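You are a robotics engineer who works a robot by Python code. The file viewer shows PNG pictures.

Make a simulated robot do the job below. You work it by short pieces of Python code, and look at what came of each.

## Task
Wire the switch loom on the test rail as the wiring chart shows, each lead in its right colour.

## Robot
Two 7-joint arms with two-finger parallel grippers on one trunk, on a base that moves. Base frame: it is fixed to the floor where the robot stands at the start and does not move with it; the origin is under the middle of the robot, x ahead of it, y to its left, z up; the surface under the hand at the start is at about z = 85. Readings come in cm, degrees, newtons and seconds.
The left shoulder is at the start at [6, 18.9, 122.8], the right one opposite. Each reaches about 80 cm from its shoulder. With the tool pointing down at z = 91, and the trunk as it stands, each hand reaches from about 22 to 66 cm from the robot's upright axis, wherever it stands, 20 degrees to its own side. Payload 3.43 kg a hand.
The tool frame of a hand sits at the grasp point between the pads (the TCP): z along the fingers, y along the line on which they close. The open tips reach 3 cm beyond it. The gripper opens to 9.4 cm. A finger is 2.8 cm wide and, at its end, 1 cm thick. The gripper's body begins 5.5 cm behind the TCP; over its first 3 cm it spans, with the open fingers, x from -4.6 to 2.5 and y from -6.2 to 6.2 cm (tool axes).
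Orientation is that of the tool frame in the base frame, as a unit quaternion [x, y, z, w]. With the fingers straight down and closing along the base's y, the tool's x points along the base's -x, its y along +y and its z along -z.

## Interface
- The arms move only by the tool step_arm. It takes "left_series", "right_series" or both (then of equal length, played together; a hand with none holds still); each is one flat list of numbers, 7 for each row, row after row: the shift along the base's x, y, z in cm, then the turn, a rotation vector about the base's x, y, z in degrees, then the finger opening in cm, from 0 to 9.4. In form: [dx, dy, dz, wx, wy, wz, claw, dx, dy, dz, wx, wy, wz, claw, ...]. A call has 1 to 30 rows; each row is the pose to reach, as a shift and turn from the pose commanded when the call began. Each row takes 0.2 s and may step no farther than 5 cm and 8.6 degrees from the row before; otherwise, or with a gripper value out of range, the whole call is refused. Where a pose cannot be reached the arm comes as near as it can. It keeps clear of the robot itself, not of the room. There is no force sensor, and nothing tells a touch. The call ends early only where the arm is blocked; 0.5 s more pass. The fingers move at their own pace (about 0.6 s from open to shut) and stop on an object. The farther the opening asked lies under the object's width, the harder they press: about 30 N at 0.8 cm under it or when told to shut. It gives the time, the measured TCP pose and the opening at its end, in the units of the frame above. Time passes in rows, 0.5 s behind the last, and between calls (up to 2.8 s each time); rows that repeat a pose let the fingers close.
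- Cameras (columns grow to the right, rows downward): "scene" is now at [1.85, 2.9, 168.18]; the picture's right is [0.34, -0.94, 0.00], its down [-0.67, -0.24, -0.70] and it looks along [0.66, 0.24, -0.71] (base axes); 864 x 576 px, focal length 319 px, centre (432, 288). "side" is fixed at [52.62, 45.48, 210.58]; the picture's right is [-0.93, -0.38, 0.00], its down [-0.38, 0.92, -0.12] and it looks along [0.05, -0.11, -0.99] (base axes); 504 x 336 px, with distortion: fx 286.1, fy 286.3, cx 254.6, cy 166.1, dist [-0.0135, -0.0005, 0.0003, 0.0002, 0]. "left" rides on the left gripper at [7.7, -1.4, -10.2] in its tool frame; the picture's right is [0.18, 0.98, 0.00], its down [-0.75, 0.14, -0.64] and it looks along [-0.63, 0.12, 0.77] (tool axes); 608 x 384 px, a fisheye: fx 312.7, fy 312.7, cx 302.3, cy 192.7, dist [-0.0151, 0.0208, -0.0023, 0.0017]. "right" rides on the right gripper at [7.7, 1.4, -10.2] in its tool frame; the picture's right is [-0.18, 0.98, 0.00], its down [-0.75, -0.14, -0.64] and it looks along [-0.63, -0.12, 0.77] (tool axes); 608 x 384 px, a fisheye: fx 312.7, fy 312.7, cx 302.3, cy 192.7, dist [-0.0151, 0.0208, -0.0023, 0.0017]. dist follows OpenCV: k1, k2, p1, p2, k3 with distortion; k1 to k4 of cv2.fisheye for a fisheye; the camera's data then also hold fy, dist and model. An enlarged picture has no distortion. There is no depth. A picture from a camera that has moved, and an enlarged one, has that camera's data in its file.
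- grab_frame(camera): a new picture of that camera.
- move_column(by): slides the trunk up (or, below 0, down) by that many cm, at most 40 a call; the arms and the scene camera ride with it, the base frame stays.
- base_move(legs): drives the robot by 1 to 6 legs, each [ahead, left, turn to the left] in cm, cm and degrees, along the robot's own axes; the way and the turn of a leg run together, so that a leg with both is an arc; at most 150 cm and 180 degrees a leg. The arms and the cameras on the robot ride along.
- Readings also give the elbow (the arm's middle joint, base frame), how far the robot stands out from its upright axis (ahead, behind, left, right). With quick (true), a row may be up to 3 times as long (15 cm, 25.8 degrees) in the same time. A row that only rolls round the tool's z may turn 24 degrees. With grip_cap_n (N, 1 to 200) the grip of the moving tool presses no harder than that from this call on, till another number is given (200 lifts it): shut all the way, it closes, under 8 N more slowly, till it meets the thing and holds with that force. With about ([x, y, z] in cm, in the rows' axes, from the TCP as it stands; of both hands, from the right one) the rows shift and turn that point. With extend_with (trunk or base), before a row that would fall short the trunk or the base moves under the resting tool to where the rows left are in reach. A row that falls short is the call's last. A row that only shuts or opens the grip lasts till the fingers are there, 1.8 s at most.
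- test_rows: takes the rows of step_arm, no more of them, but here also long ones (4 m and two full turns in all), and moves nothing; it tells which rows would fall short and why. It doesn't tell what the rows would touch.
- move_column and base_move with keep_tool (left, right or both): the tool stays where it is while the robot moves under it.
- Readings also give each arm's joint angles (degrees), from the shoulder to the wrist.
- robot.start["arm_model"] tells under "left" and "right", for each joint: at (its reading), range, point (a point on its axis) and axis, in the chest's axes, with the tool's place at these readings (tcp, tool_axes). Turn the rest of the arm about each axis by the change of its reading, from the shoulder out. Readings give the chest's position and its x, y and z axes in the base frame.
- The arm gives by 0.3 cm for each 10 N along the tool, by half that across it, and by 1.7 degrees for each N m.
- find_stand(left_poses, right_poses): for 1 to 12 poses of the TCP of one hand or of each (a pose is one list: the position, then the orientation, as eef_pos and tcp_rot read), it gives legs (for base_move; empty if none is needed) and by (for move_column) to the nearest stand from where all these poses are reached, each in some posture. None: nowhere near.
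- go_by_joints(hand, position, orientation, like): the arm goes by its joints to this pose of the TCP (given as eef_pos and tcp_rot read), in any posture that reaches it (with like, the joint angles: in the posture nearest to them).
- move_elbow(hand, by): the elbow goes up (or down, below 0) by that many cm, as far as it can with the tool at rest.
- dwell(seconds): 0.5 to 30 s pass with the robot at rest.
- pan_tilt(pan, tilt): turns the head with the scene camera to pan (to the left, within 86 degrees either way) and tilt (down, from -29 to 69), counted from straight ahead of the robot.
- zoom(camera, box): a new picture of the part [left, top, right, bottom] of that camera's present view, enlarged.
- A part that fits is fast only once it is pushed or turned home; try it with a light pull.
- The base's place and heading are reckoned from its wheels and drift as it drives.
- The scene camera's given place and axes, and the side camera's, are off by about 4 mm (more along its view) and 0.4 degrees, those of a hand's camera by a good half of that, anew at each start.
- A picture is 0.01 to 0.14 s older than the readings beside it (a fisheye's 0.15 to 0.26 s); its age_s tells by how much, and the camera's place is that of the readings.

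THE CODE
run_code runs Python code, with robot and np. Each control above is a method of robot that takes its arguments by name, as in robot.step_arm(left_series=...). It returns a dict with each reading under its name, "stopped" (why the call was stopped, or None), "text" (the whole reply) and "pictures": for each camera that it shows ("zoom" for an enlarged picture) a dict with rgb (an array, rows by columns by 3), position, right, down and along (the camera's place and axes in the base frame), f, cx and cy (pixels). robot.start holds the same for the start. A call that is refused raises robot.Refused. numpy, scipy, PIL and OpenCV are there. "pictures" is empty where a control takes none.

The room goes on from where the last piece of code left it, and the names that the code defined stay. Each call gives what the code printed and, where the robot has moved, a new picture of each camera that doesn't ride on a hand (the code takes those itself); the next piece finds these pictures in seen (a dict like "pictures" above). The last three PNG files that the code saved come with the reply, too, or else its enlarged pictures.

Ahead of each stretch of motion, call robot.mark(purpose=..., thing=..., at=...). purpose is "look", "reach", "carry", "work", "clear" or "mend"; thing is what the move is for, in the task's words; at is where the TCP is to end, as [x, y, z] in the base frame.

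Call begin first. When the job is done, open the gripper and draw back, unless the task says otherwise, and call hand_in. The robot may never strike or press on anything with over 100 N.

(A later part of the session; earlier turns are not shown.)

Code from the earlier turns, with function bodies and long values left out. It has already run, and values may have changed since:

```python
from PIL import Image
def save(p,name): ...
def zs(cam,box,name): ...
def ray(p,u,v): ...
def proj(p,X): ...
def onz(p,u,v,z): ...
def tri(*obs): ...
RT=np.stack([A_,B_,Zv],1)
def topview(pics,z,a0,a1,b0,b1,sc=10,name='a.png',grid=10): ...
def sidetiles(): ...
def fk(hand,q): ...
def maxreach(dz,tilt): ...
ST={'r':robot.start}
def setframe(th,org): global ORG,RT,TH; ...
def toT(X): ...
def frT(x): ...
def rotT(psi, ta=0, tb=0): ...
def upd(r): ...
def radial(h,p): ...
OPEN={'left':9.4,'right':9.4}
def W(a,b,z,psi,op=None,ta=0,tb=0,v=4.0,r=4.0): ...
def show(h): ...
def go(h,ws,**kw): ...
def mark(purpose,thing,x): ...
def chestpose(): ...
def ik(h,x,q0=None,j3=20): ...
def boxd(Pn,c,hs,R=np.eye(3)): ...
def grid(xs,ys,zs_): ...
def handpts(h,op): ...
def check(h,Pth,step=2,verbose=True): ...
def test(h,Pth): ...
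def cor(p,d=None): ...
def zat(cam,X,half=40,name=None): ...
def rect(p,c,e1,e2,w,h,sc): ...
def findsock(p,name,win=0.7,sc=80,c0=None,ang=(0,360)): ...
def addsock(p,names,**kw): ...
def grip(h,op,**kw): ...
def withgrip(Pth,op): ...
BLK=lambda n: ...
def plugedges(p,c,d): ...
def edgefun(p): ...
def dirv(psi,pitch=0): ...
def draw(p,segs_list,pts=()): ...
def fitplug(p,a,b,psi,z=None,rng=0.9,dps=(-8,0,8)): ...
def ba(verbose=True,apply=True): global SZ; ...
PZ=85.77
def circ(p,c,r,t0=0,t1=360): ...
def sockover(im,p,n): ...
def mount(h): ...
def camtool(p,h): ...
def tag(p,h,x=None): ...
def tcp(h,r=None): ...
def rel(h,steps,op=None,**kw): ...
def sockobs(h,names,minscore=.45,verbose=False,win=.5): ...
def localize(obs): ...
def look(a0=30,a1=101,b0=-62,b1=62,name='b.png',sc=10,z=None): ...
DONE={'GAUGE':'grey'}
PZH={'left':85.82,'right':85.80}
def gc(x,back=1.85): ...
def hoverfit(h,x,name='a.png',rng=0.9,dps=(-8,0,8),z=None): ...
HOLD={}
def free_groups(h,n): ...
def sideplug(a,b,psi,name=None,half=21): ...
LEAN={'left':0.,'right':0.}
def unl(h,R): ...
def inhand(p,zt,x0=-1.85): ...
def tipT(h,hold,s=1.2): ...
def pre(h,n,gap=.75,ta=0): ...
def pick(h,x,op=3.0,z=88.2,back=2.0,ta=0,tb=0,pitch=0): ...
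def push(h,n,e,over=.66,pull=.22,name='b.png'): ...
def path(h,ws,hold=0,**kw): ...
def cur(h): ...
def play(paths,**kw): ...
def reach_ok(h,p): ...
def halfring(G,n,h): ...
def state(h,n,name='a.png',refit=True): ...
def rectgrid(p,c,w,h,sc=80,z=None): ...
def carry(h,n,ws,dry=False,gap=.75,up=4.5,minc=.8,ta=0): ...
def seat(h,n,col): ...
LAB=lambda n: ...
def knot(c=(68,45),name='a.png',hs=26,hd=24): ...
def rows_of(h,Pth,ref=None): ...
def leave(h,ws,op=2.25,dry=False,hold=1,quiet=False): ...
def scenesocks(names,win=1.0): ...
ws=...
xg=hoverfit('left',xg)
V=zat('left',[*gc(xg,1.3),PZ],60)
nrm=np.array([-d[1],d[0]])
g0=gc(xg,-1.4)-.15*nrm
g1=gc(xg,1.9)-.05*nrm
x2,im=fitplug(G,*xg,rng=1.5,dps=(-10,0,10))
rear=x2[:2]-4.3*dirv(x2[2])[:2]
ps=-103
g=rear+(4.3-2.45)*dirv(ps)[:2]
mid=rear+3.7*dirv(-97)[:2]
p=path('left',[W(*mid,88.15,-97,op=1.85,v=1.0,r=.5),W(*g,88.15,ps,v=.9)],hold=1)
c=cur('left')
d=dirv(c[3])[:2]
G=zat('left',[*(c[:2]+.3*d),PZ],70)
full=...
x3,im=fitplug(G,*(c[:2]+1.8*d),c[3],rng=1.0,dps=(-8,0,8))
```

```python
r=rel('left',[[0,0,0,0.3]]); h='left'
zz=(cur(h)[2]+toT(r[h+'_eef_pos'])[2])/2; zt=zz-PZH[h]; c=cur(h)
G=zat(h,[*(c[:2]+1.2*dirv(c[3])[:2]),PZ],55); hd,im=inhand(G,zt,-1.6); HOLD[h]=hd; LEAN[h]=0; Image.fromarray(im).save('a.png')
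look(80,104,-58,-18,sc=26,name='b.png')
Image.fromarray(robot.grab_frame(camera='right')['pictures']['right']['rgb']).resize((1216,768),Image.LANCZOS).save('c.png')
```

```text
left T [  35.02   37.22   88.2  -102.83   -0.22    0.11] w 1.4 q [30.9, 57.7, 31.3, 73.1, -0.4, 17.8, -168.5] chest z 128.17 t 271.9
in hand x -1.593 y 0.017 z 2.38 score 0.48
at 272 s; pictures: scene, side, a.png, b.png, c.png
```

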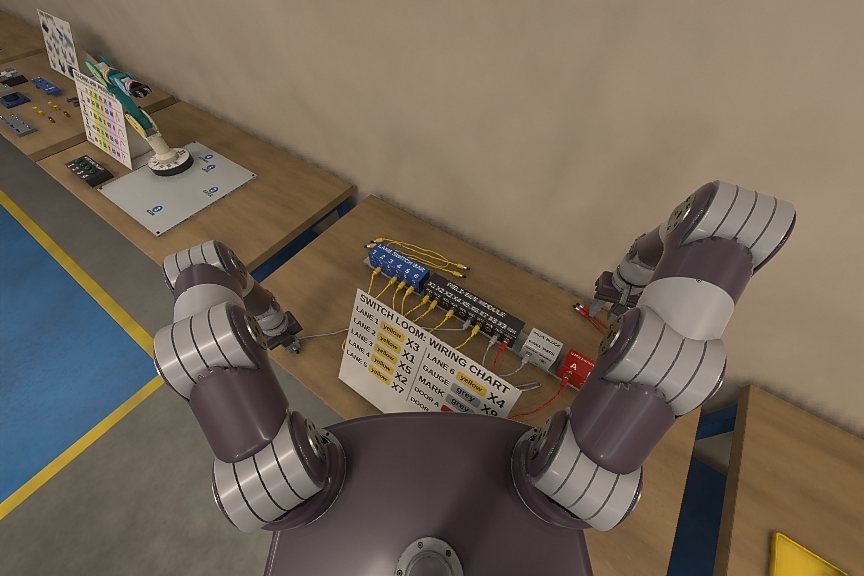

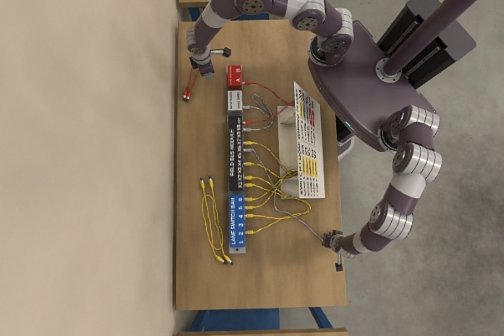

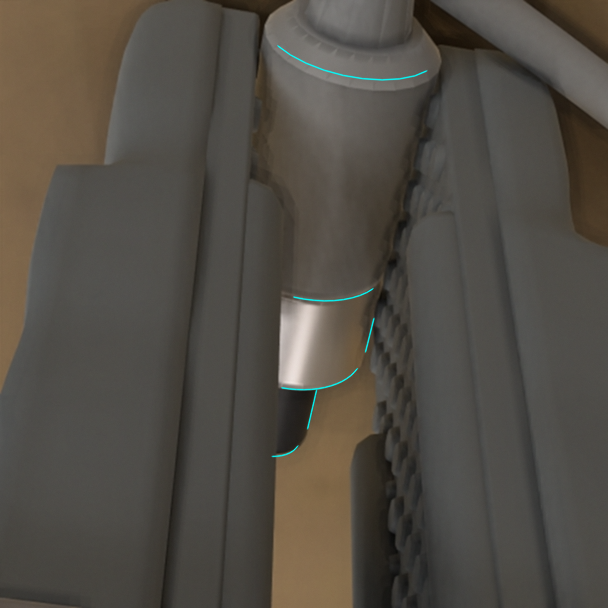

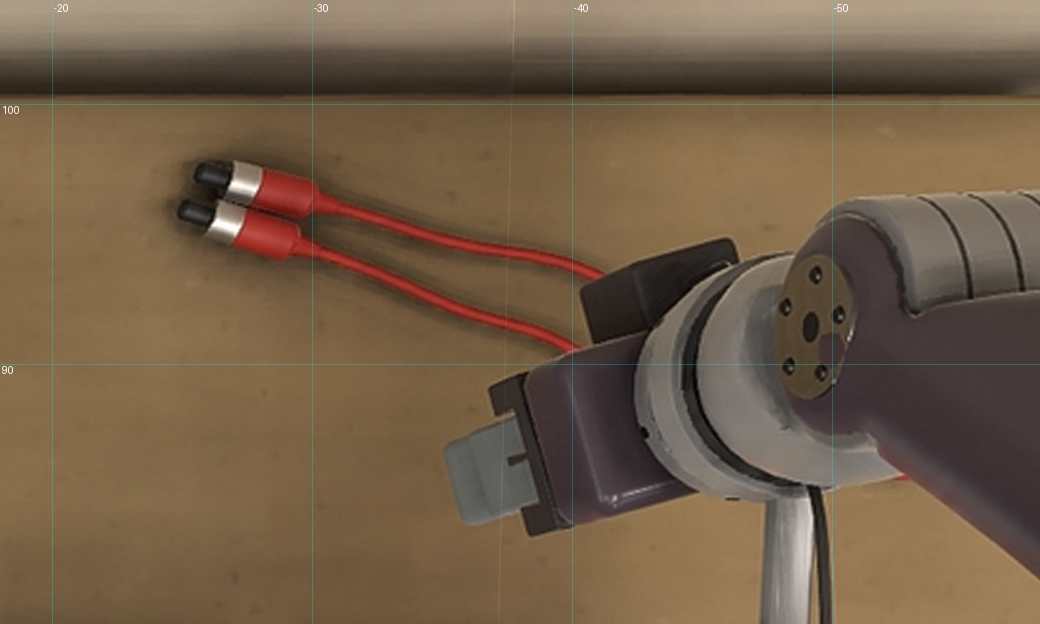

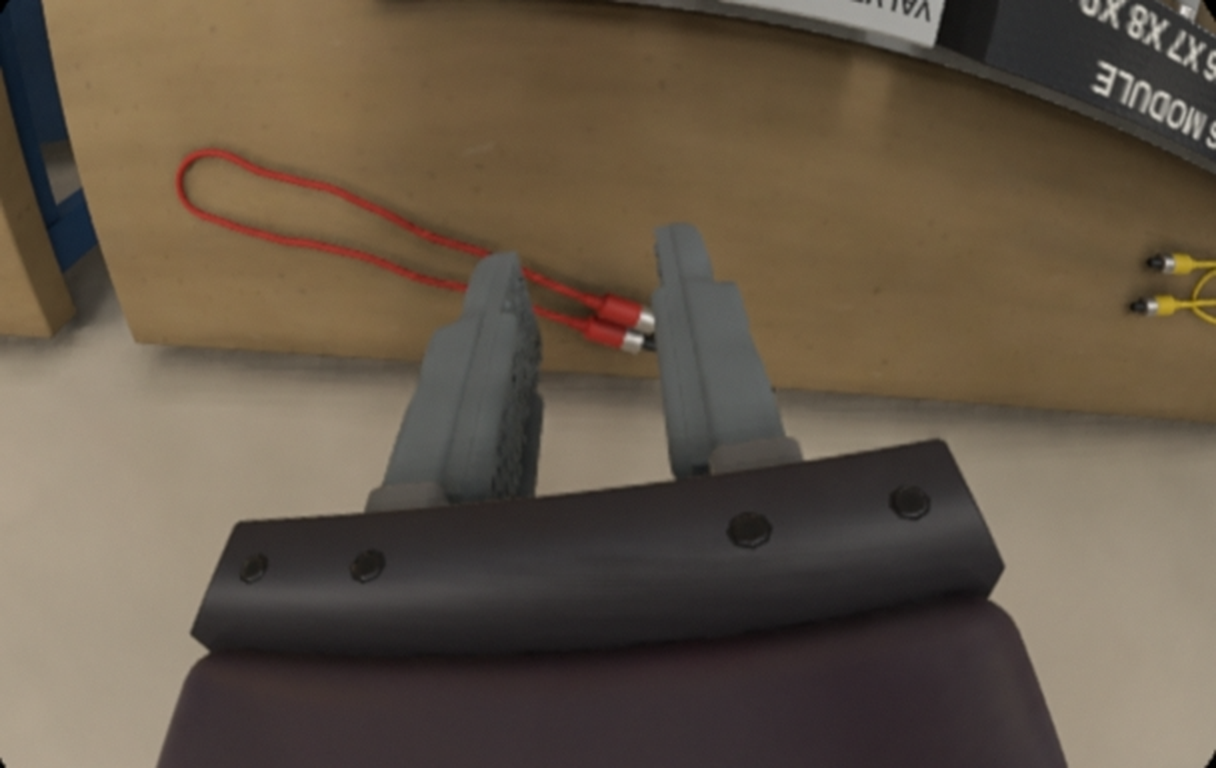

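```python
for x in [(93.0,-33.3,88.15,67,2,0,1.6),(96.3,-28.6,88.2,77,8,-2,2.6),(96.3,-28.6,88.2,77,10,-2,2.6),(95,-28,88.2,75,6,-1,2.6)]:
    check('right',np.array([x]))
S=robot.grab_frame(camera='side')['pictures']['side']
z1=robot.zoom(camera='side',box=[150,288,222,336])['pictures']['zoom']; z2=robot.zoom(camera='side',box=[150,0,222,48])['pictures']['zoom']
Image.fromarray(np.hstack([z1['rgb'],z2['rgb']])).save('a.png')
z3=zat('right',[100,-68,70],70); Image.fromarray(z3['rgb']).save('b.png')
z4=robot.zoom(camera='scene',box=[660,360,780,440])['pictures']['zoom']; Image.fromarray(z4['rgb']).save('c.png')
```

```text
check right rows 1 ikerr 0.00 j6max 43 j7 -69..-69 j2min 79 [(('body', 'wall'), (2.2, 0)), (('bump', 'wall'), (4.2, 0)), (('wrist', 'wall'), (4.3, 0)), (('forearm', 'wall'), (4.8, 0))]
check right rows 1 ikerr 0.00 j6max 42 j7 -71..-71 j2min 83 [(('body', 'wall'), (-0.3, 0)), (('finger', 'wall'), (1.5, 0)), (('wrist', 'wall'), (2.3, 0)), (('bump', 'wall'), (2.6, 0))]
check right rows 1 ikerr 0.00 j6max 37 j7 -70..-70 j2min 81 [(('body', 'wall'), (-0.1, 0)), (('finger', 'wall'), (1.6, 0)), (('bump', 'wall'), (2.8, 0)), (('wrist', 'wall'), (2.8, 0))]
check right rows 1 ikerr 0.00 j6max 41 j7 -70..-70 j2min 81 [(('body', 'wall'), (0.7, 0)), (('finger', 'wall'), (2.8, 0)), (('wrist', 'wall'), (3.2, 0)), (('bump', 'wall'), (3.4, 0))]
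at 272 s; pictures: a.png, b.png, c.png
```

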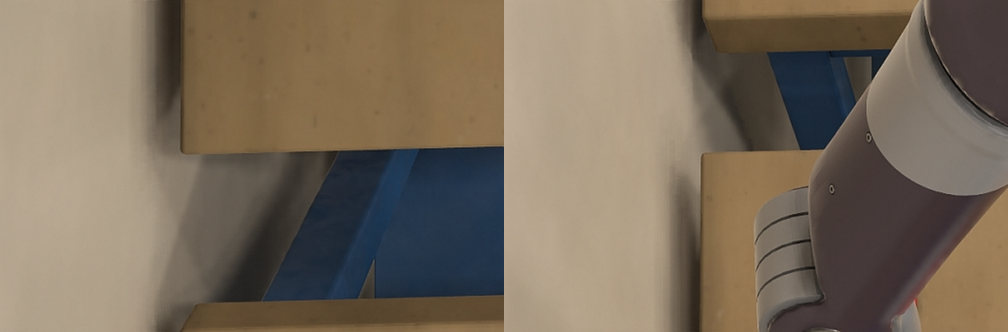

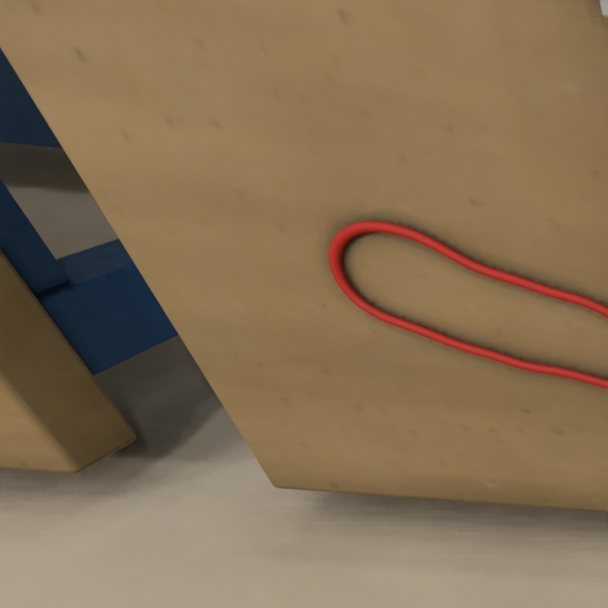

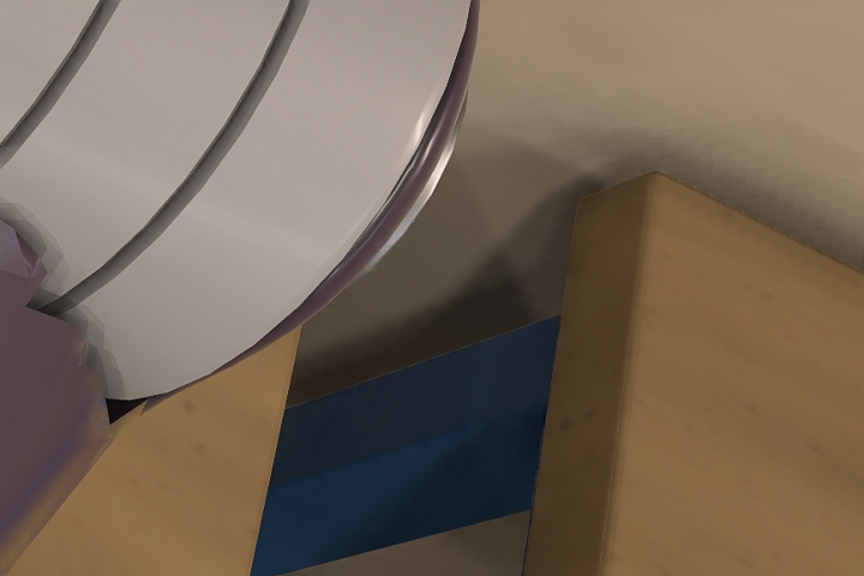

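```python
ws=[W(37,37,97,-98,v=3.5,r=5),W(52,33,107,-68,v=4.5,r=8),W(61.5,20,109,-35,v=4.5,r=7),W(62.5,-5,108,-6,v=4.5,r=7),W(65.3,-21,102,0,v=4,r=4)]
pl=carry('left','MARK',ws,dry=True)
pr=path('right',[W(90,-33,99,55,op=1.7,ta=1,v=3.5,r=4),W(92.8,-33.3,93,67,ta=2,v=2.5)],hold=1); check('right',pr); reach_ok('right',pr); print(len(pl),len(pr))
```

```text
check left rows 26 ikerr 0.00 j6max 53 j7 -162..26 j2min 35 [(('finger', 'blocks'), (2.1, 24)), (('cam', 'chart'), (3.1, 18)), (('body', 'chart'), (3.2, 6)), (('body', 'blocks'), (4.2, 25))]
check right rows 11 ikerr 0.00 j6max 42 j7 -69..-17 j2min 39 [(('body', 'wall'), (2.4, 10)), (('bump', 'wall'), (4.4, 10)), (('wrist', 'wall'), (4.5, 10)), (('forearm', 'wall'), (5.0, 10))]
28 11
at 272 s; pictures: scene, side
```

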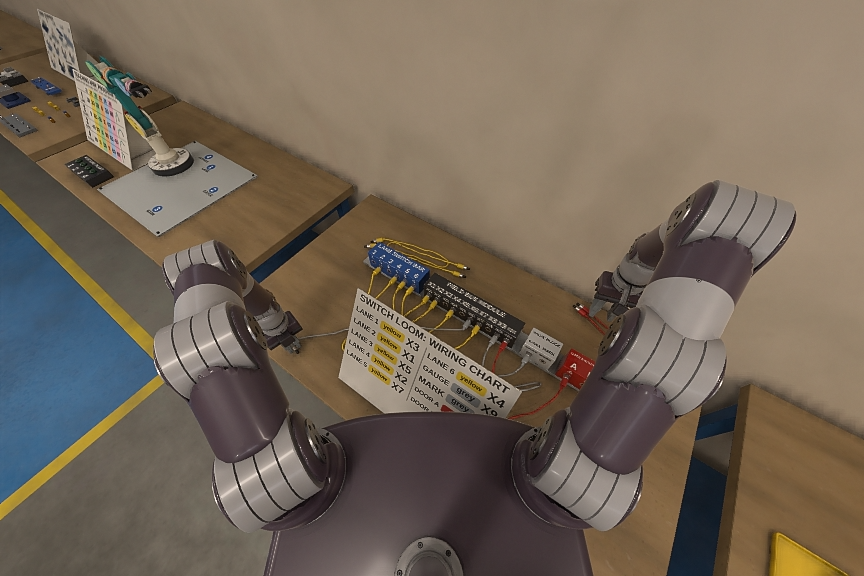

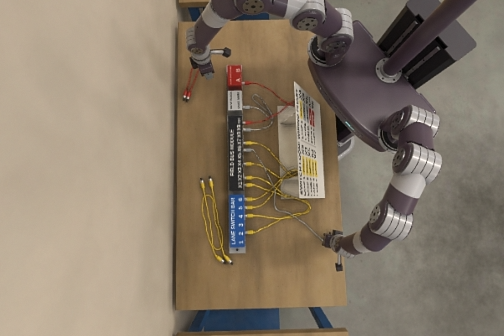

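```python
def armpts(h,x,q=None):
    cp,cR=chestpose(); q,e=ik(h,x,q); _,_,pts,axs=fk(h,q); pts=toT(pts@cR.T+cp); R=rotT(*x[3:6])
    P=[np.linspace(pts[1],pts[2],5),np.linspace(pts[2],pts[3],5),np.linspace(pts[3],pts[4],3),np.linspace(pts[4],pts[5],6),np.linspace(pts[5],x[:3]-6*R[:,2],6),[x[:3]+R@[8.5,0,-11.2]]]
    rr=[7]*5+[6.5]*5+[6]*3+[4.5]*6+[5.5]*6+[3]
    return np.vstack(P),np.array(rr),q
def apart(pl,pr):
    n=max(len(pl),len(pr)); ql=qr=None; out=[]
    for i in range(0,n+1,2):
        A,ra,ql=armpts('left',pl[min(i,len(pl)-1)],ql); B,rb,qr=armpts('right',pr[min(i,len(pr)-1)],qr)
        out.append((np.linalg.norm(A[:,None]-B[None],axis=2)-ra[:,None]-rb[None]).min())
    print('apart',np.round(out,1)); return min(out)
assert apart(pl,pr)>1.5
mark('carry','grey plug to MARK',pre('left','MARK'))
play({'left':pl,'right':pr})
e,ob=state('left','MARK')
```

```text
apart [23.8 23.8 23.8 23.8 23.8 23.6 23.  22.1 15.   8.2  3.2  1.6  3.   3.6  3.6]
left T [ 67.08 -24.55  91.85  -0.22  -0.12   0.2 ] w 1.4 q [-61.6, 79.6, 10.4, 41.2, -0.2, 48.8, 26.2] chest z 128.23 t 278.5
   rows 28 err [-0.08 -0.11 -0.03 -0.22 -0.12  0.2 ]
right T [ 92.66 -33.23  93.07  67.05   1.98  -0.04] w 1.62 q [37.3, 75.0, 2.8, 62.6, 0.0, 37.5, -69.2] chest z 128.23 t 278.5
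   rows 28 err [-0.14  0.07  0.07  0.05 -0.02 -0.04]
in hand x -1.590 y 0.004 z 2.38 score 0.48
half ring [0.02 0.06] score 0.61 from the others [0.01 0.03]
['X8', 'B'] shift [ 0.05 -0.01 -0.09] rms 0.8 | tip-socket [-0.79 -0.14 -0.13] D -0.89 ang [-0.22 -0.12  0.2 ]
at 278 s; pictures: scene, side, a.png
```

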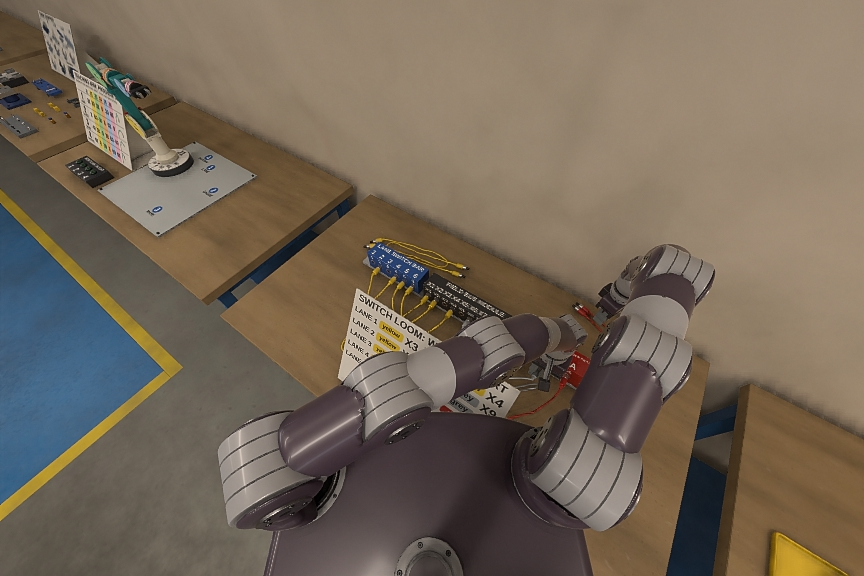

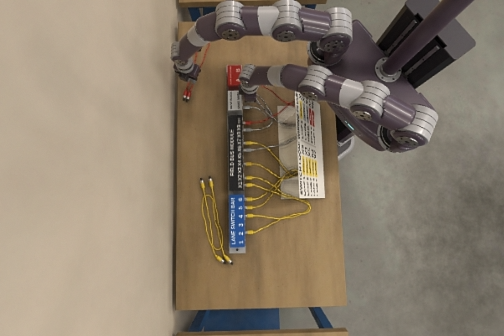

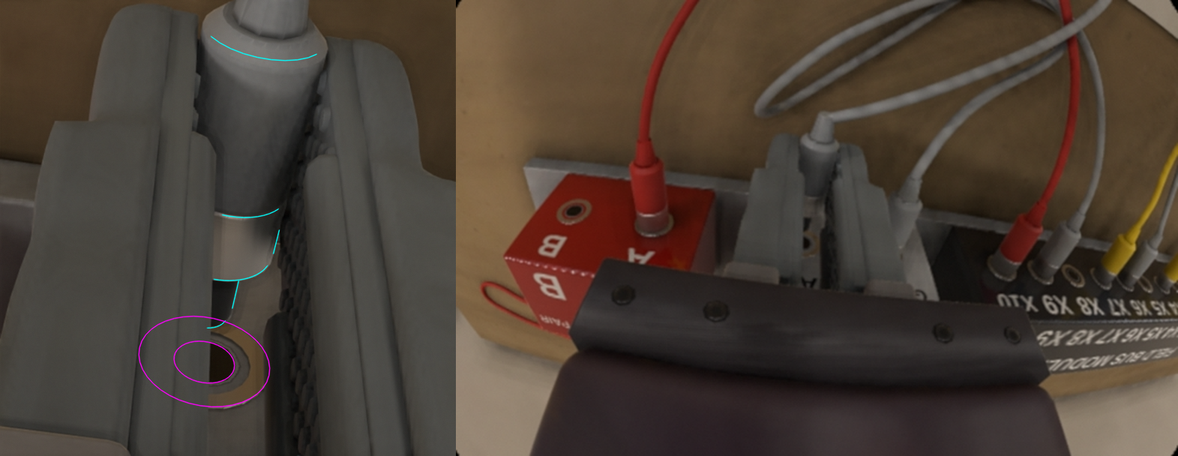

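```python
ok=seat('left','MARK','grey')
WALL0=robot.grab_frame(camera='right')['pictures']['right']; tag(WALL0,'right')
V=zat('right',[93.5,-33,85.3],90)
im=rectgrid(V,[93.5,-33],14,14,45,85.25)
im=np.array(im); full=np.array(Image.fromarray(WALL0['rgb']).resize((int(608*im.shape[0]/384),im.shape[0]),Image.LANCZOS))
Image.fromarray(np.hstack([im,full])).save('c.png')
```

```text
in hand x -1.591 y 0.005 z 2.38 score 0.48
half ring [0.02 0.06] score 0.60 from the others [0.01 0.03]
['X8', 'B'] shift [ 0.05 -0.01 -0.09] rms 0.8 | tip-socket [-0.79 -0.14 -0.13] D -0.89 ang [-0.22 -0.12  0.2 ]
left T [ 68.77 -24.41  92.1   -0.51  -0.84   0.13] w 1.4 q [-60.5, 86.8, 0.4, 38.2, 0.3, 55.3, 24.6] chest z 127.04 t 279.8
['X8', 'B'] shift [-0.11  0.01 -0.12] rms 0.0 | tip-socket [0.72 0.   0.06] D 0.76 ang [-0.51 -0.84  0.13]
NOT SEATED
at 280 s; pictures: scene, side, a.png, b.png, c.png
```

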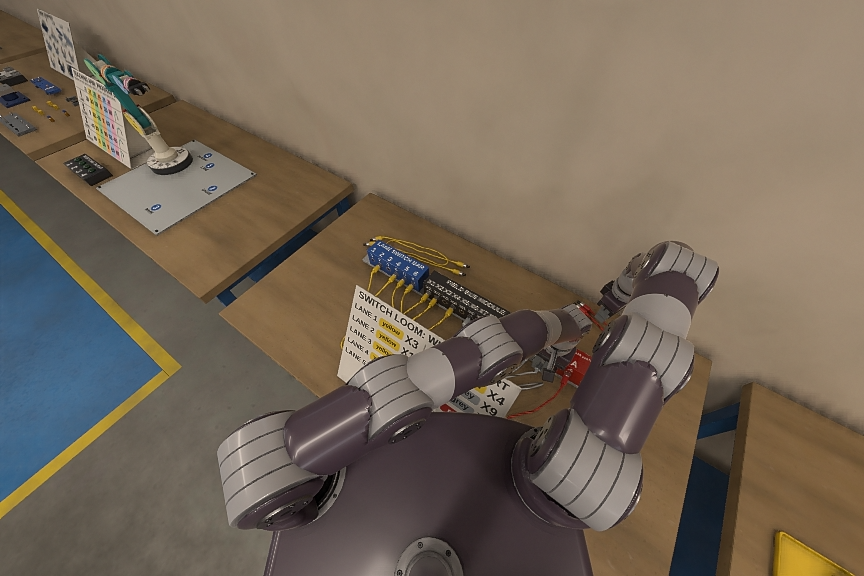

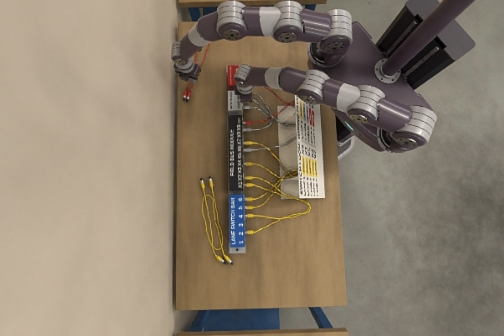

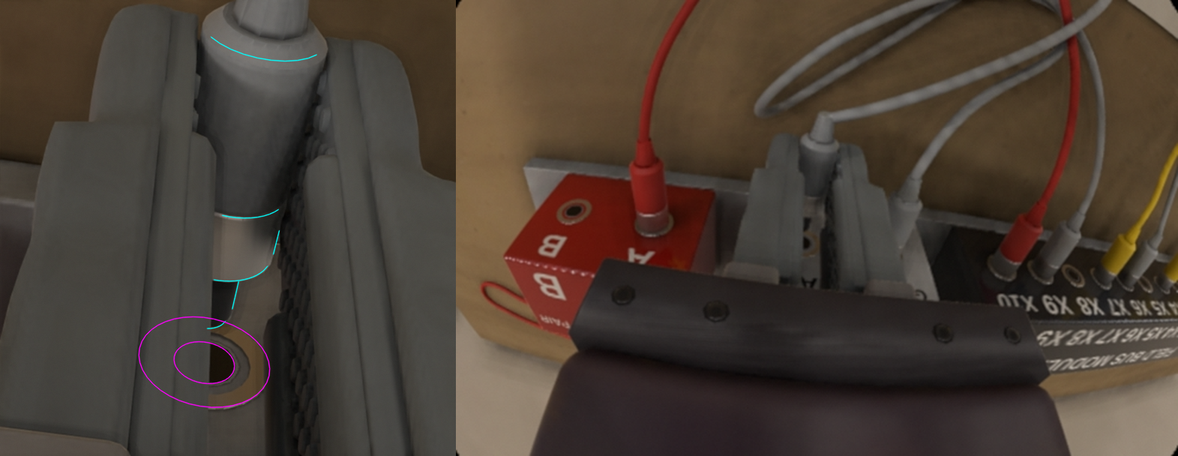

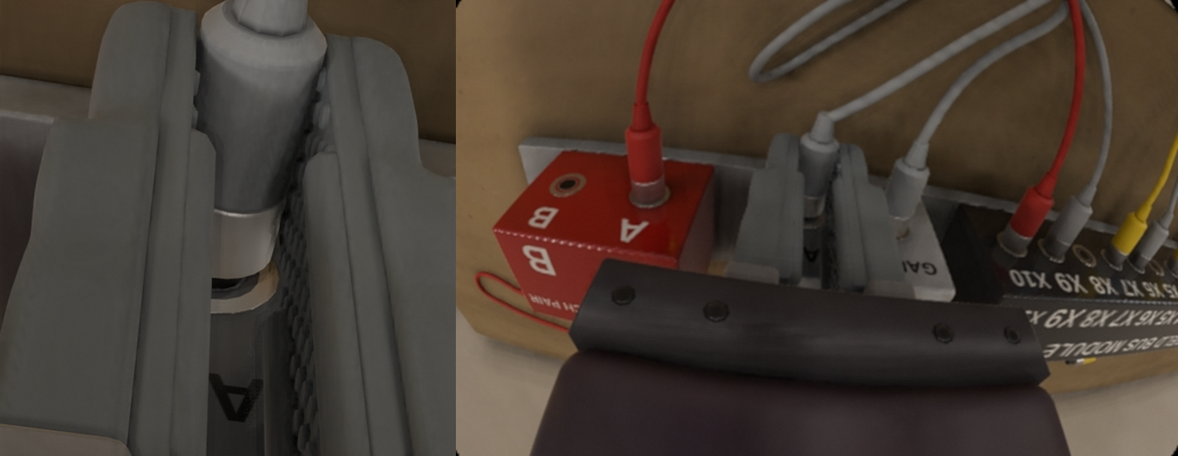

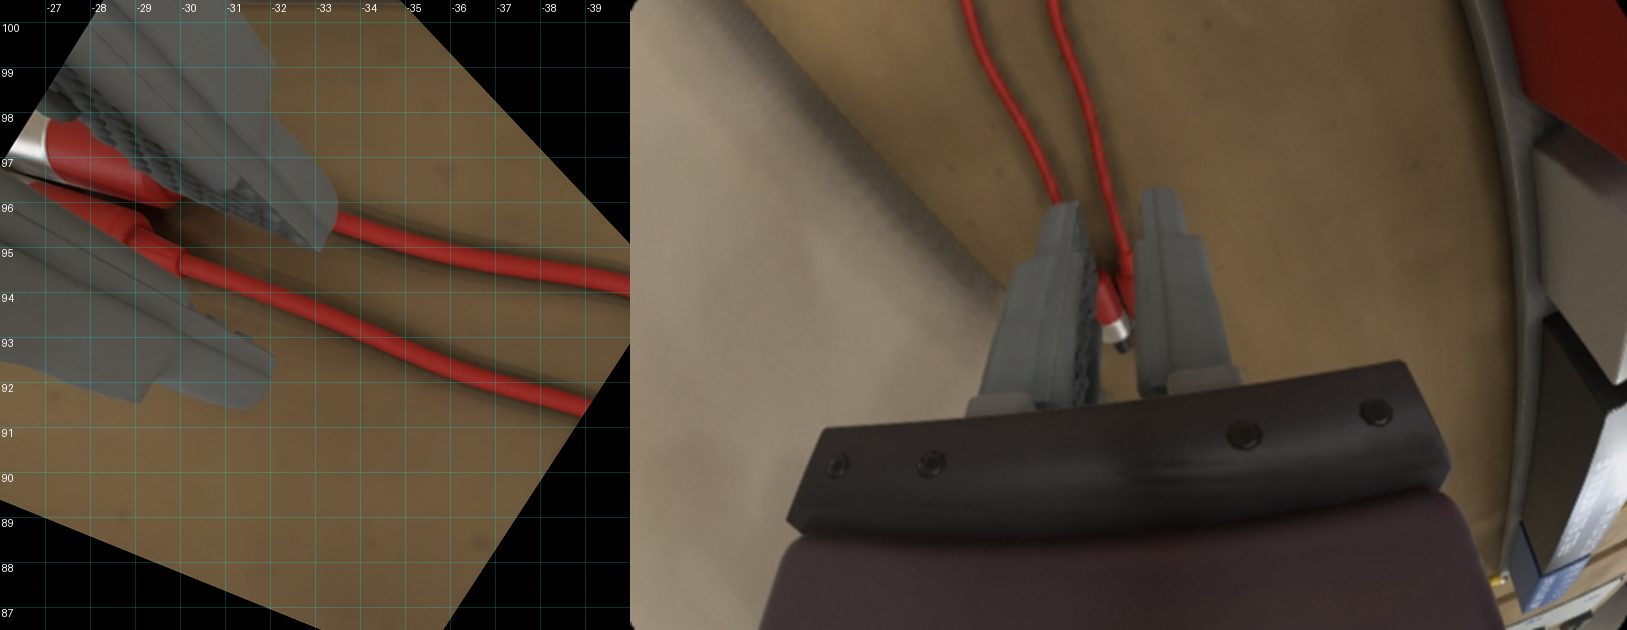

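```python
print(ST['r']['text'])
c=cur('left'); print(c, radial('left',c))
for ta in (0,1.5,3,4):
    x=np.r_[c[0]+1.15,c[1:3],0,ta,0,.3]; print(ta); test('left',np.array([x])); print(ik('left',x))
```

```text
time_s: 279.8
left_eef_pos: [72.88, 6.35, 92.04]
left_tcp_rot: [-0.213, 0.977, 0.0, -0.007]
left_gripper_width: 1.4
left_joint angles: [-60.5, 86.8, 0.4, 38.2, 0.3, 55.3, 24.6]
left_elbow: [48.99, 6.33, 125.46]
left hand out of reach, approached as far as the arm can: row 5 (row 5: joint 6 at its end (1 is at the shoulder); short by 0.6 cm and 0.0 degrees)
right_eef_pos: [98.45, 8.41, 92.93]
right_tcp_rot: [0.72, -0.694, 0.007, -0.017]
right_gripper_width: 1.62
right_joint angles: [37.3, 73.7, 2.7, 63.4, 0.0, 38.1, -69.2]
right_elbow: [78.51, 0.26, 132.21]
left joints allow a turn about the tool's z of: [190.0, -140.0]
trunk travel left (down, up): [-85.4, 13.6]
robot x, y, heading: [30.89, -7.41, 60.5]
stands out: [52.5, 26.0, 27.6, 56.1]
chest position: [30.86, -7.94, 127.04]
chest axes: [[0.4948, 0.869, 0.0003], [-0.869, 0.4948, 0.0017], [0.0014, -0.0011, 1.0]]
head pan, tilt: [-0.1, 54.9]
[ 68.77 -24.41  92.1   -0.51  -0.84   0.13] (np.float64(-25.241719599270382), np.float64(55.70099703601609), array([ 18.39,  -0.66, 127.07]))
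0
left hand would fall short: row 1 (row 1: joint 6 at its end (1 is at the shoulder); short by 0.8 cm and 1.0 degrees; no clear posture reaches the last pose from here; it does with the base 10.0 cm ahead and 0.0 to the left; it does with the tool turned by [6.0, -14.0, 0.0] degrees about the base axes; with extend_with the robot looks for a place from which the rows are in reach)
(array([-59.93,  93.23, -11.75,  42.99,   0.16,  55.  ,  24.62]), np.float64(0.2903680591124674))
1.5
every row is in reach
(array([-60.15,  86.18,   3.75,  33.61,  -0.61,  55.  ,  25.29]), np.float64(0.005450269297180001))
3
every row is in reach
(array([-60.39,  80.89,  16.58,  24.73,  -1.4 ,  55.  ,  25.95]), np.float64(0.0009053078358743576))
4
every row is in reach
(array([-60.54,  78.92,  20.  ,  23.69,  -1.96,  53.7 ,  26.45]), np.float64(5.165341195054848e-10))
at 280 s; pictures: scene, side
```

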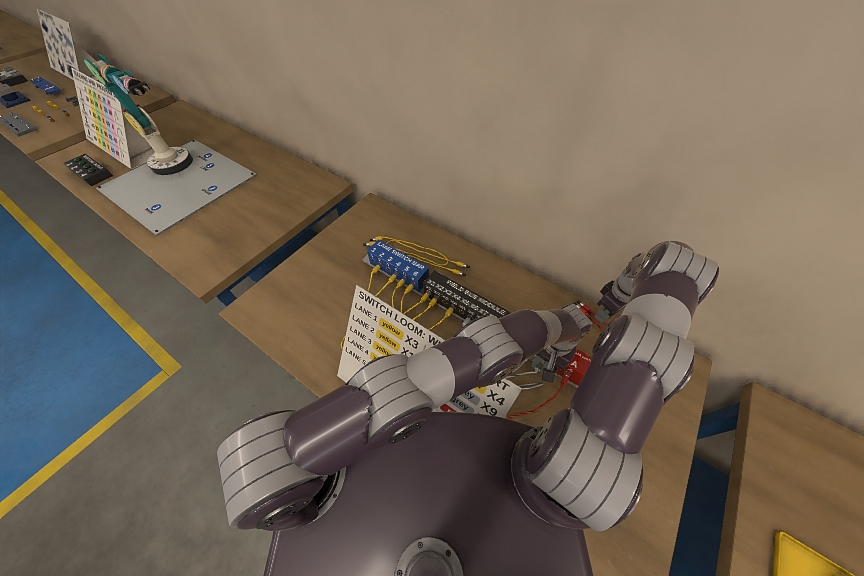

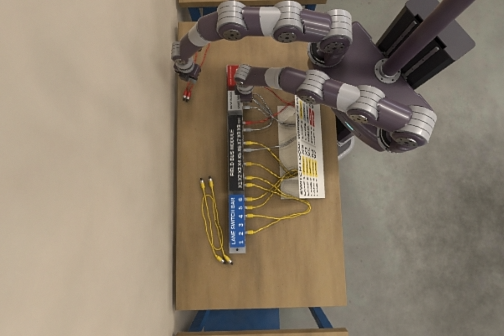

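```python
rows=[]
for da,ph in [(-.1,-3.5),(0,-7),(.35,-7),(.65,-7),(.65,-7),(.1,-7),(-.28,-7)]:
    rows+=[*map(float,RT@np.array([da,-.12,0])),*map(float,RT@np.array([ph,-.3,0])),0.3]
ab=[0,0,-2.38]
t=robot.test_rows(left_series=rows,about=ab)['text']; print(t); assert 'every row' in t
mark('work','grey plug into MARK',pre('left','MARK',-1.2))
r=upd(robot.step_arm(left_series=rows,about=ab)); show('left'); print([l for l in r['text'].split('\n') if 'reach' in l or 'stopped' in l])
e2,ob=state('left','MARK',refit=False,name='b.png')
```

```text
every row is in reach
left T [ 69.17 -24.22  91.97  -0.13   0.52  -6.62] w 1.4 q [-58.2, 80.5, 5.2, 45.2, 8.2, 46.1, 17.2] chest z 127.29 t 281.8
[]
['X8', 'B'] shift [-0.12  0.07 -0.08] rms 0.1 | tip-socket [ 1.16 -0.01  0.06] D 1.21 ang [-0.13  0.52 -6.62]
at 282 s; pictures: scene, side, b.png
```

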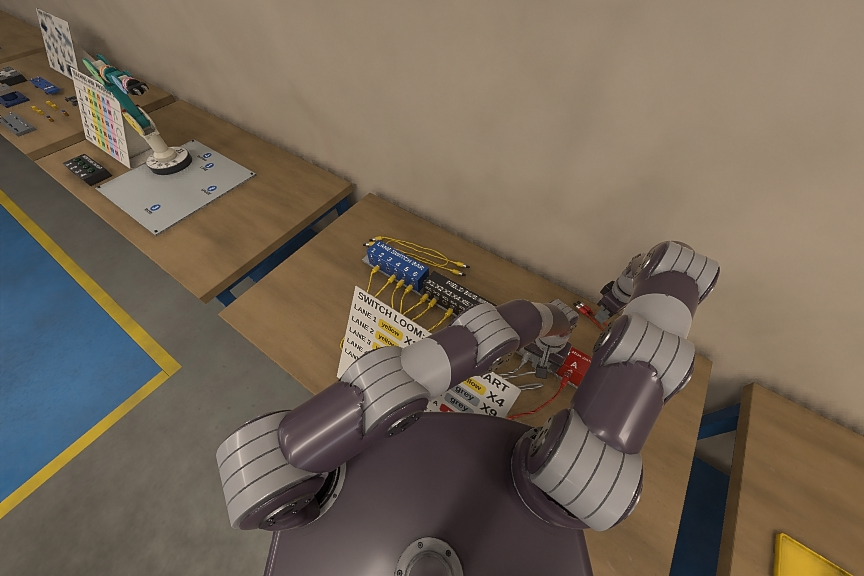

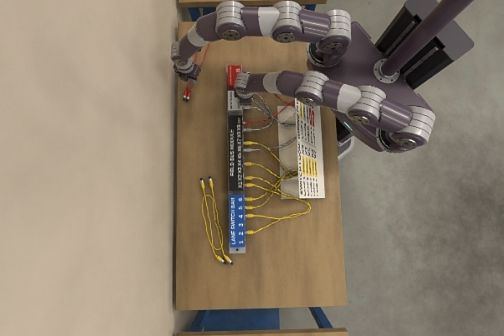

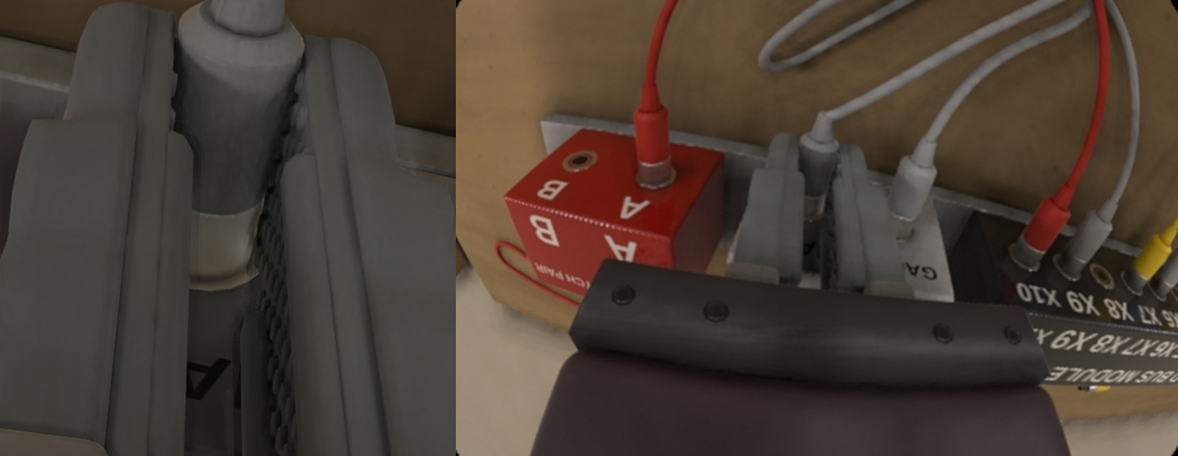

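```python
DONE['MARK']='grey'
wl=[W(66.5,-13,103,8,op=2.8,v=4.8,r=5),W(63,10,108,48,v=4.8,r=8),W(55,32,108,105,v=4.8,r=8),W(41,41,105,158,v=4.8,r=7),W(29,43.5,102,186,v=4.5)]
pl=leave('left',wl,dry=True)
pr=path('right',[W(93.25,-33.22,90.3,67.5,op=1.62,ta=2,v=2,r=1.5),W(93.25,-33.22,88.14,67.5,ta=2,v=1.3)],hold=1); pr[:,6]=OPEN['right']
pr=np.vstack([pr,pr[-1]]); pr=withgrip(pr,0.); pr=np.vstack([np.r_[cur('right'),OPEN['right']][None].repeat(len(pl)-len(pr)-3,0),pr])
check('right',pr); reach_ok('right',pr); print(len(pl),len(pr),OPEN); assert apart(pl,pr)>1
mark('reach','red lead, near cable',[93.25,-33.2,88.1])
r=play({'left':pl,'right':pr})
WALL1=robot.grab_frame(camera='right')['pictures']['right']; tag(WALL1,'right')
Image.fromarray(WALL1['rgb']).resize((1216,768),Image.LANCZOS).save('a.png')
```

```text
check left rows 29 ikerr 0.00 j6max 49 j7 18..109 j2min 36 [(('finger', 'blocks'), (1.6, 0)), (('body', 'chart'), (2.7, 12)), (('finger', 'chart'), (3.8, 12)), (('cam', 'chart'), (5.0, 2))]
check right rows 29 ikerr 0.00 j6max 42 j7 -69..-69 j2min 67 [(('body', 'wall'), (2.0, 28)), (('bump', 'wall'), (4.0, 24)), (('wrist', 'wall'), (4.0, 24)), (('forearm', 'wall'), (4.6, 28))]
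32 29 {'left': 0.3, 'right': np.float64(1.7)}
apart [ 5.4  4.1  5.7 11.1 18.3 22.5 23.3 23.7 23.8 23.8 23.8 23.8 23.8 23.8 23.8 23.8 23.8]
left T [ 28.67  43.6  101.93 186.08   0.22   0.17] w 2.8 q [41.8, 44.1, 20.7, 80.9, 0.5, 34.0, 108.5] chest z 127.93 t 289.8
   rows 32 err [-0.33  0.1  -0.07  0.08  0.23  0.16]
right T [ 93.03 -33.22  88.31  67.53   1.88   0.2 ] w 0.38 q [37.7, 84.6, 1.5, 53.4, 0.8, 38.6, -70.6] chest z 127.93 t 289.8
   rows 32 err [-0.22  0.    0.17  0.03 -0.12  0.2 ]
at 290 s; pictures: scene, side, a.png
```

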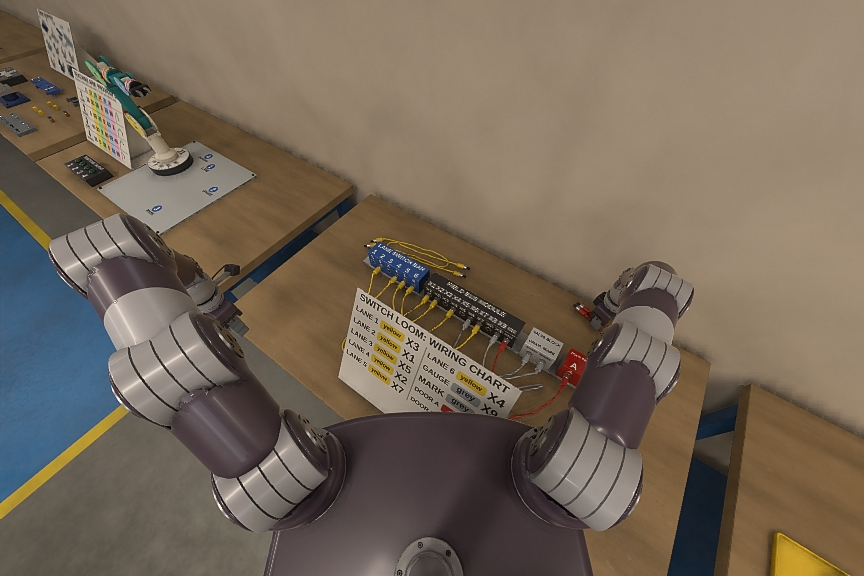

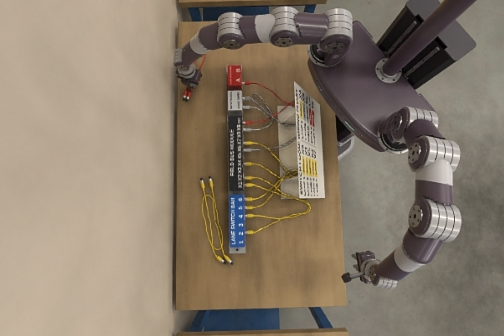

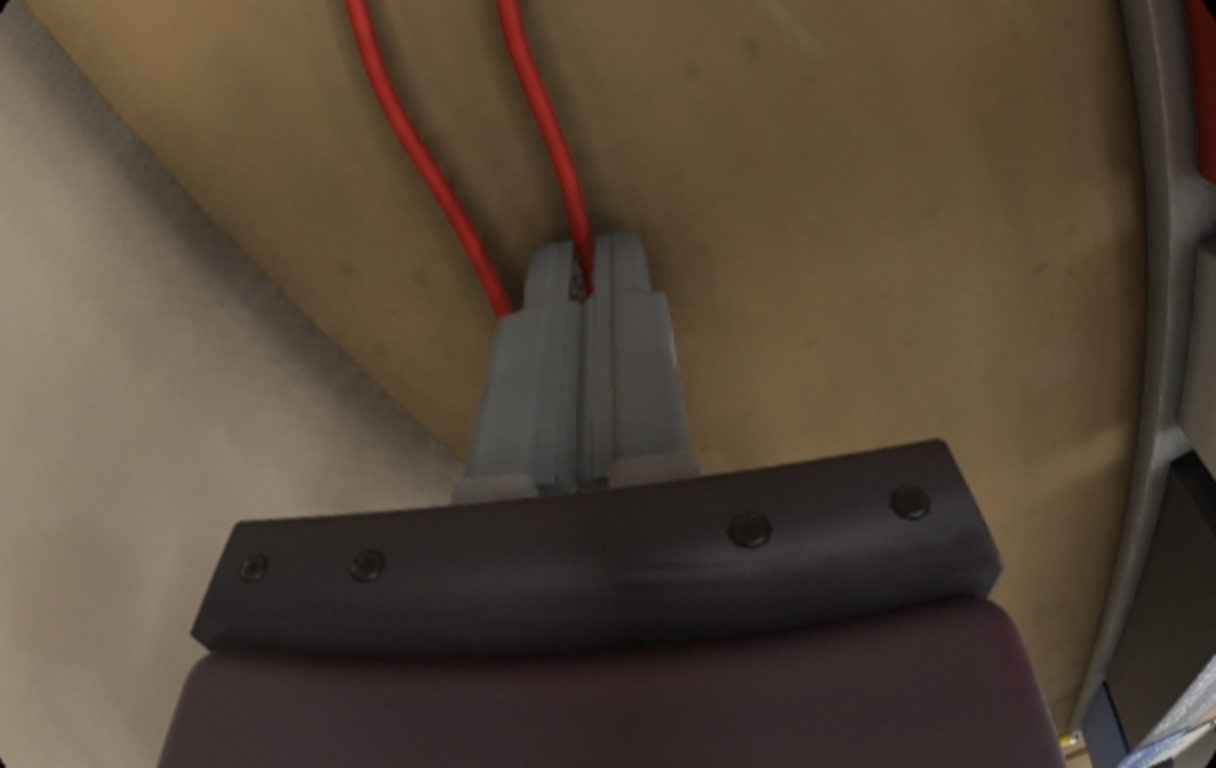

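```python
p1=path('right',[W(91,-36.6,89,60,ta=1,v=2.5,r=2.5),W(85.3,-40.5,88.6,42,v=2.5)],hold=1)
e_=p1[-1].copy(); o_=e_.copy(); o_[6]=2.8
p2=path('right',[W(85.8,-40,92,42,op=2.8,v=2.5,r=2),W(88.5,-37.3,94,45,v=2.5)],hold=1,start=e_[:6],op0=2.8)
p=np.vstack([p1,o_,p2]); check('right',p); reach_ok('right',p)
mark('work','red lead: part its two plugs',[85.3,-40.5,88.6])
play({'right':p})
V=zat('right',[89,-37,PZ],90); im=rectgrid(V,[89,-37],14,14,45)
full=np.array(Image.fromarray(robot.grab_frame(camera='right')['pictures']['right']['rgb']).resize((int(608*im.shape[0]/384),im.shape[0]),Image.LANCZOS))
Image.fromarray(np.hstack([im,full])).save('c.png')
```

```text
check right rows 16 ikerr 0.00 j6max 41 j7 -69..-52 j2min 61 [(('body', 'wall'), (2.7, 0)), (('body', 'blocks'), (3.2, 8)), (('bump', 'wall'), (4.5, 0)), (('wrist', 'wall'), (4.6, 0))]
right T [ 88.54 -37.21  93.87  45.09  -0.07  -0.18] w 2.77 q [42.4, 66.6, 8.2, 71.9, -0.2, 33.2, -52.2] chest z 127.93 t 293.4
   rows 16 err [ 0.04  0.09 -0.13  0.09 -0.07 -0.18]
at 293 s; pictures: scene, side, c.png
```

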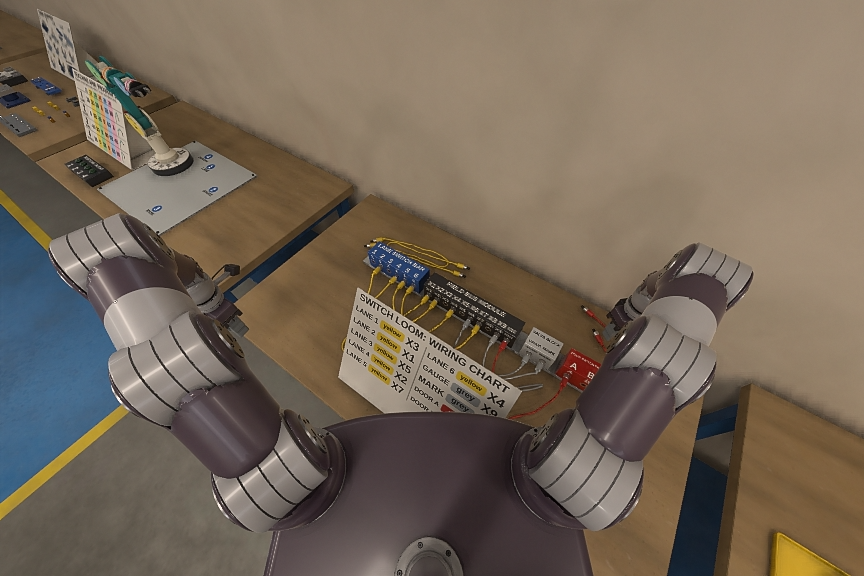

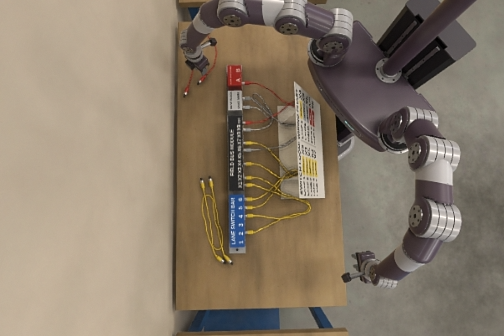

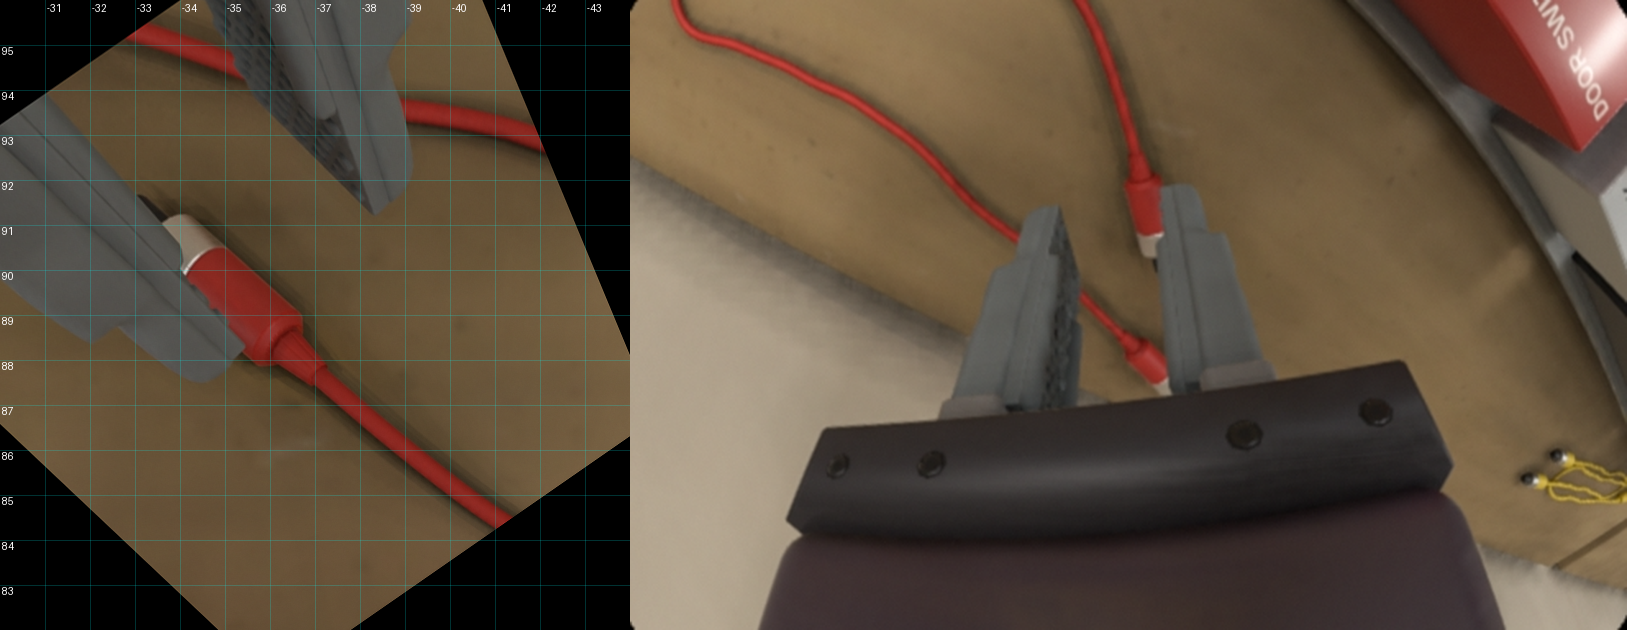

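```python
xr=hoverfit('right',np.array([90.6,-33.85,47.]),rng=.6,dps=(-4,0,4))
look(60,104,-64,-18,sc=18,name='b.png')
```

```text
plug front [ 90.54 -33.88  48.1 ] score 0.37
at 293 s; pictures: a.png, b.png
```

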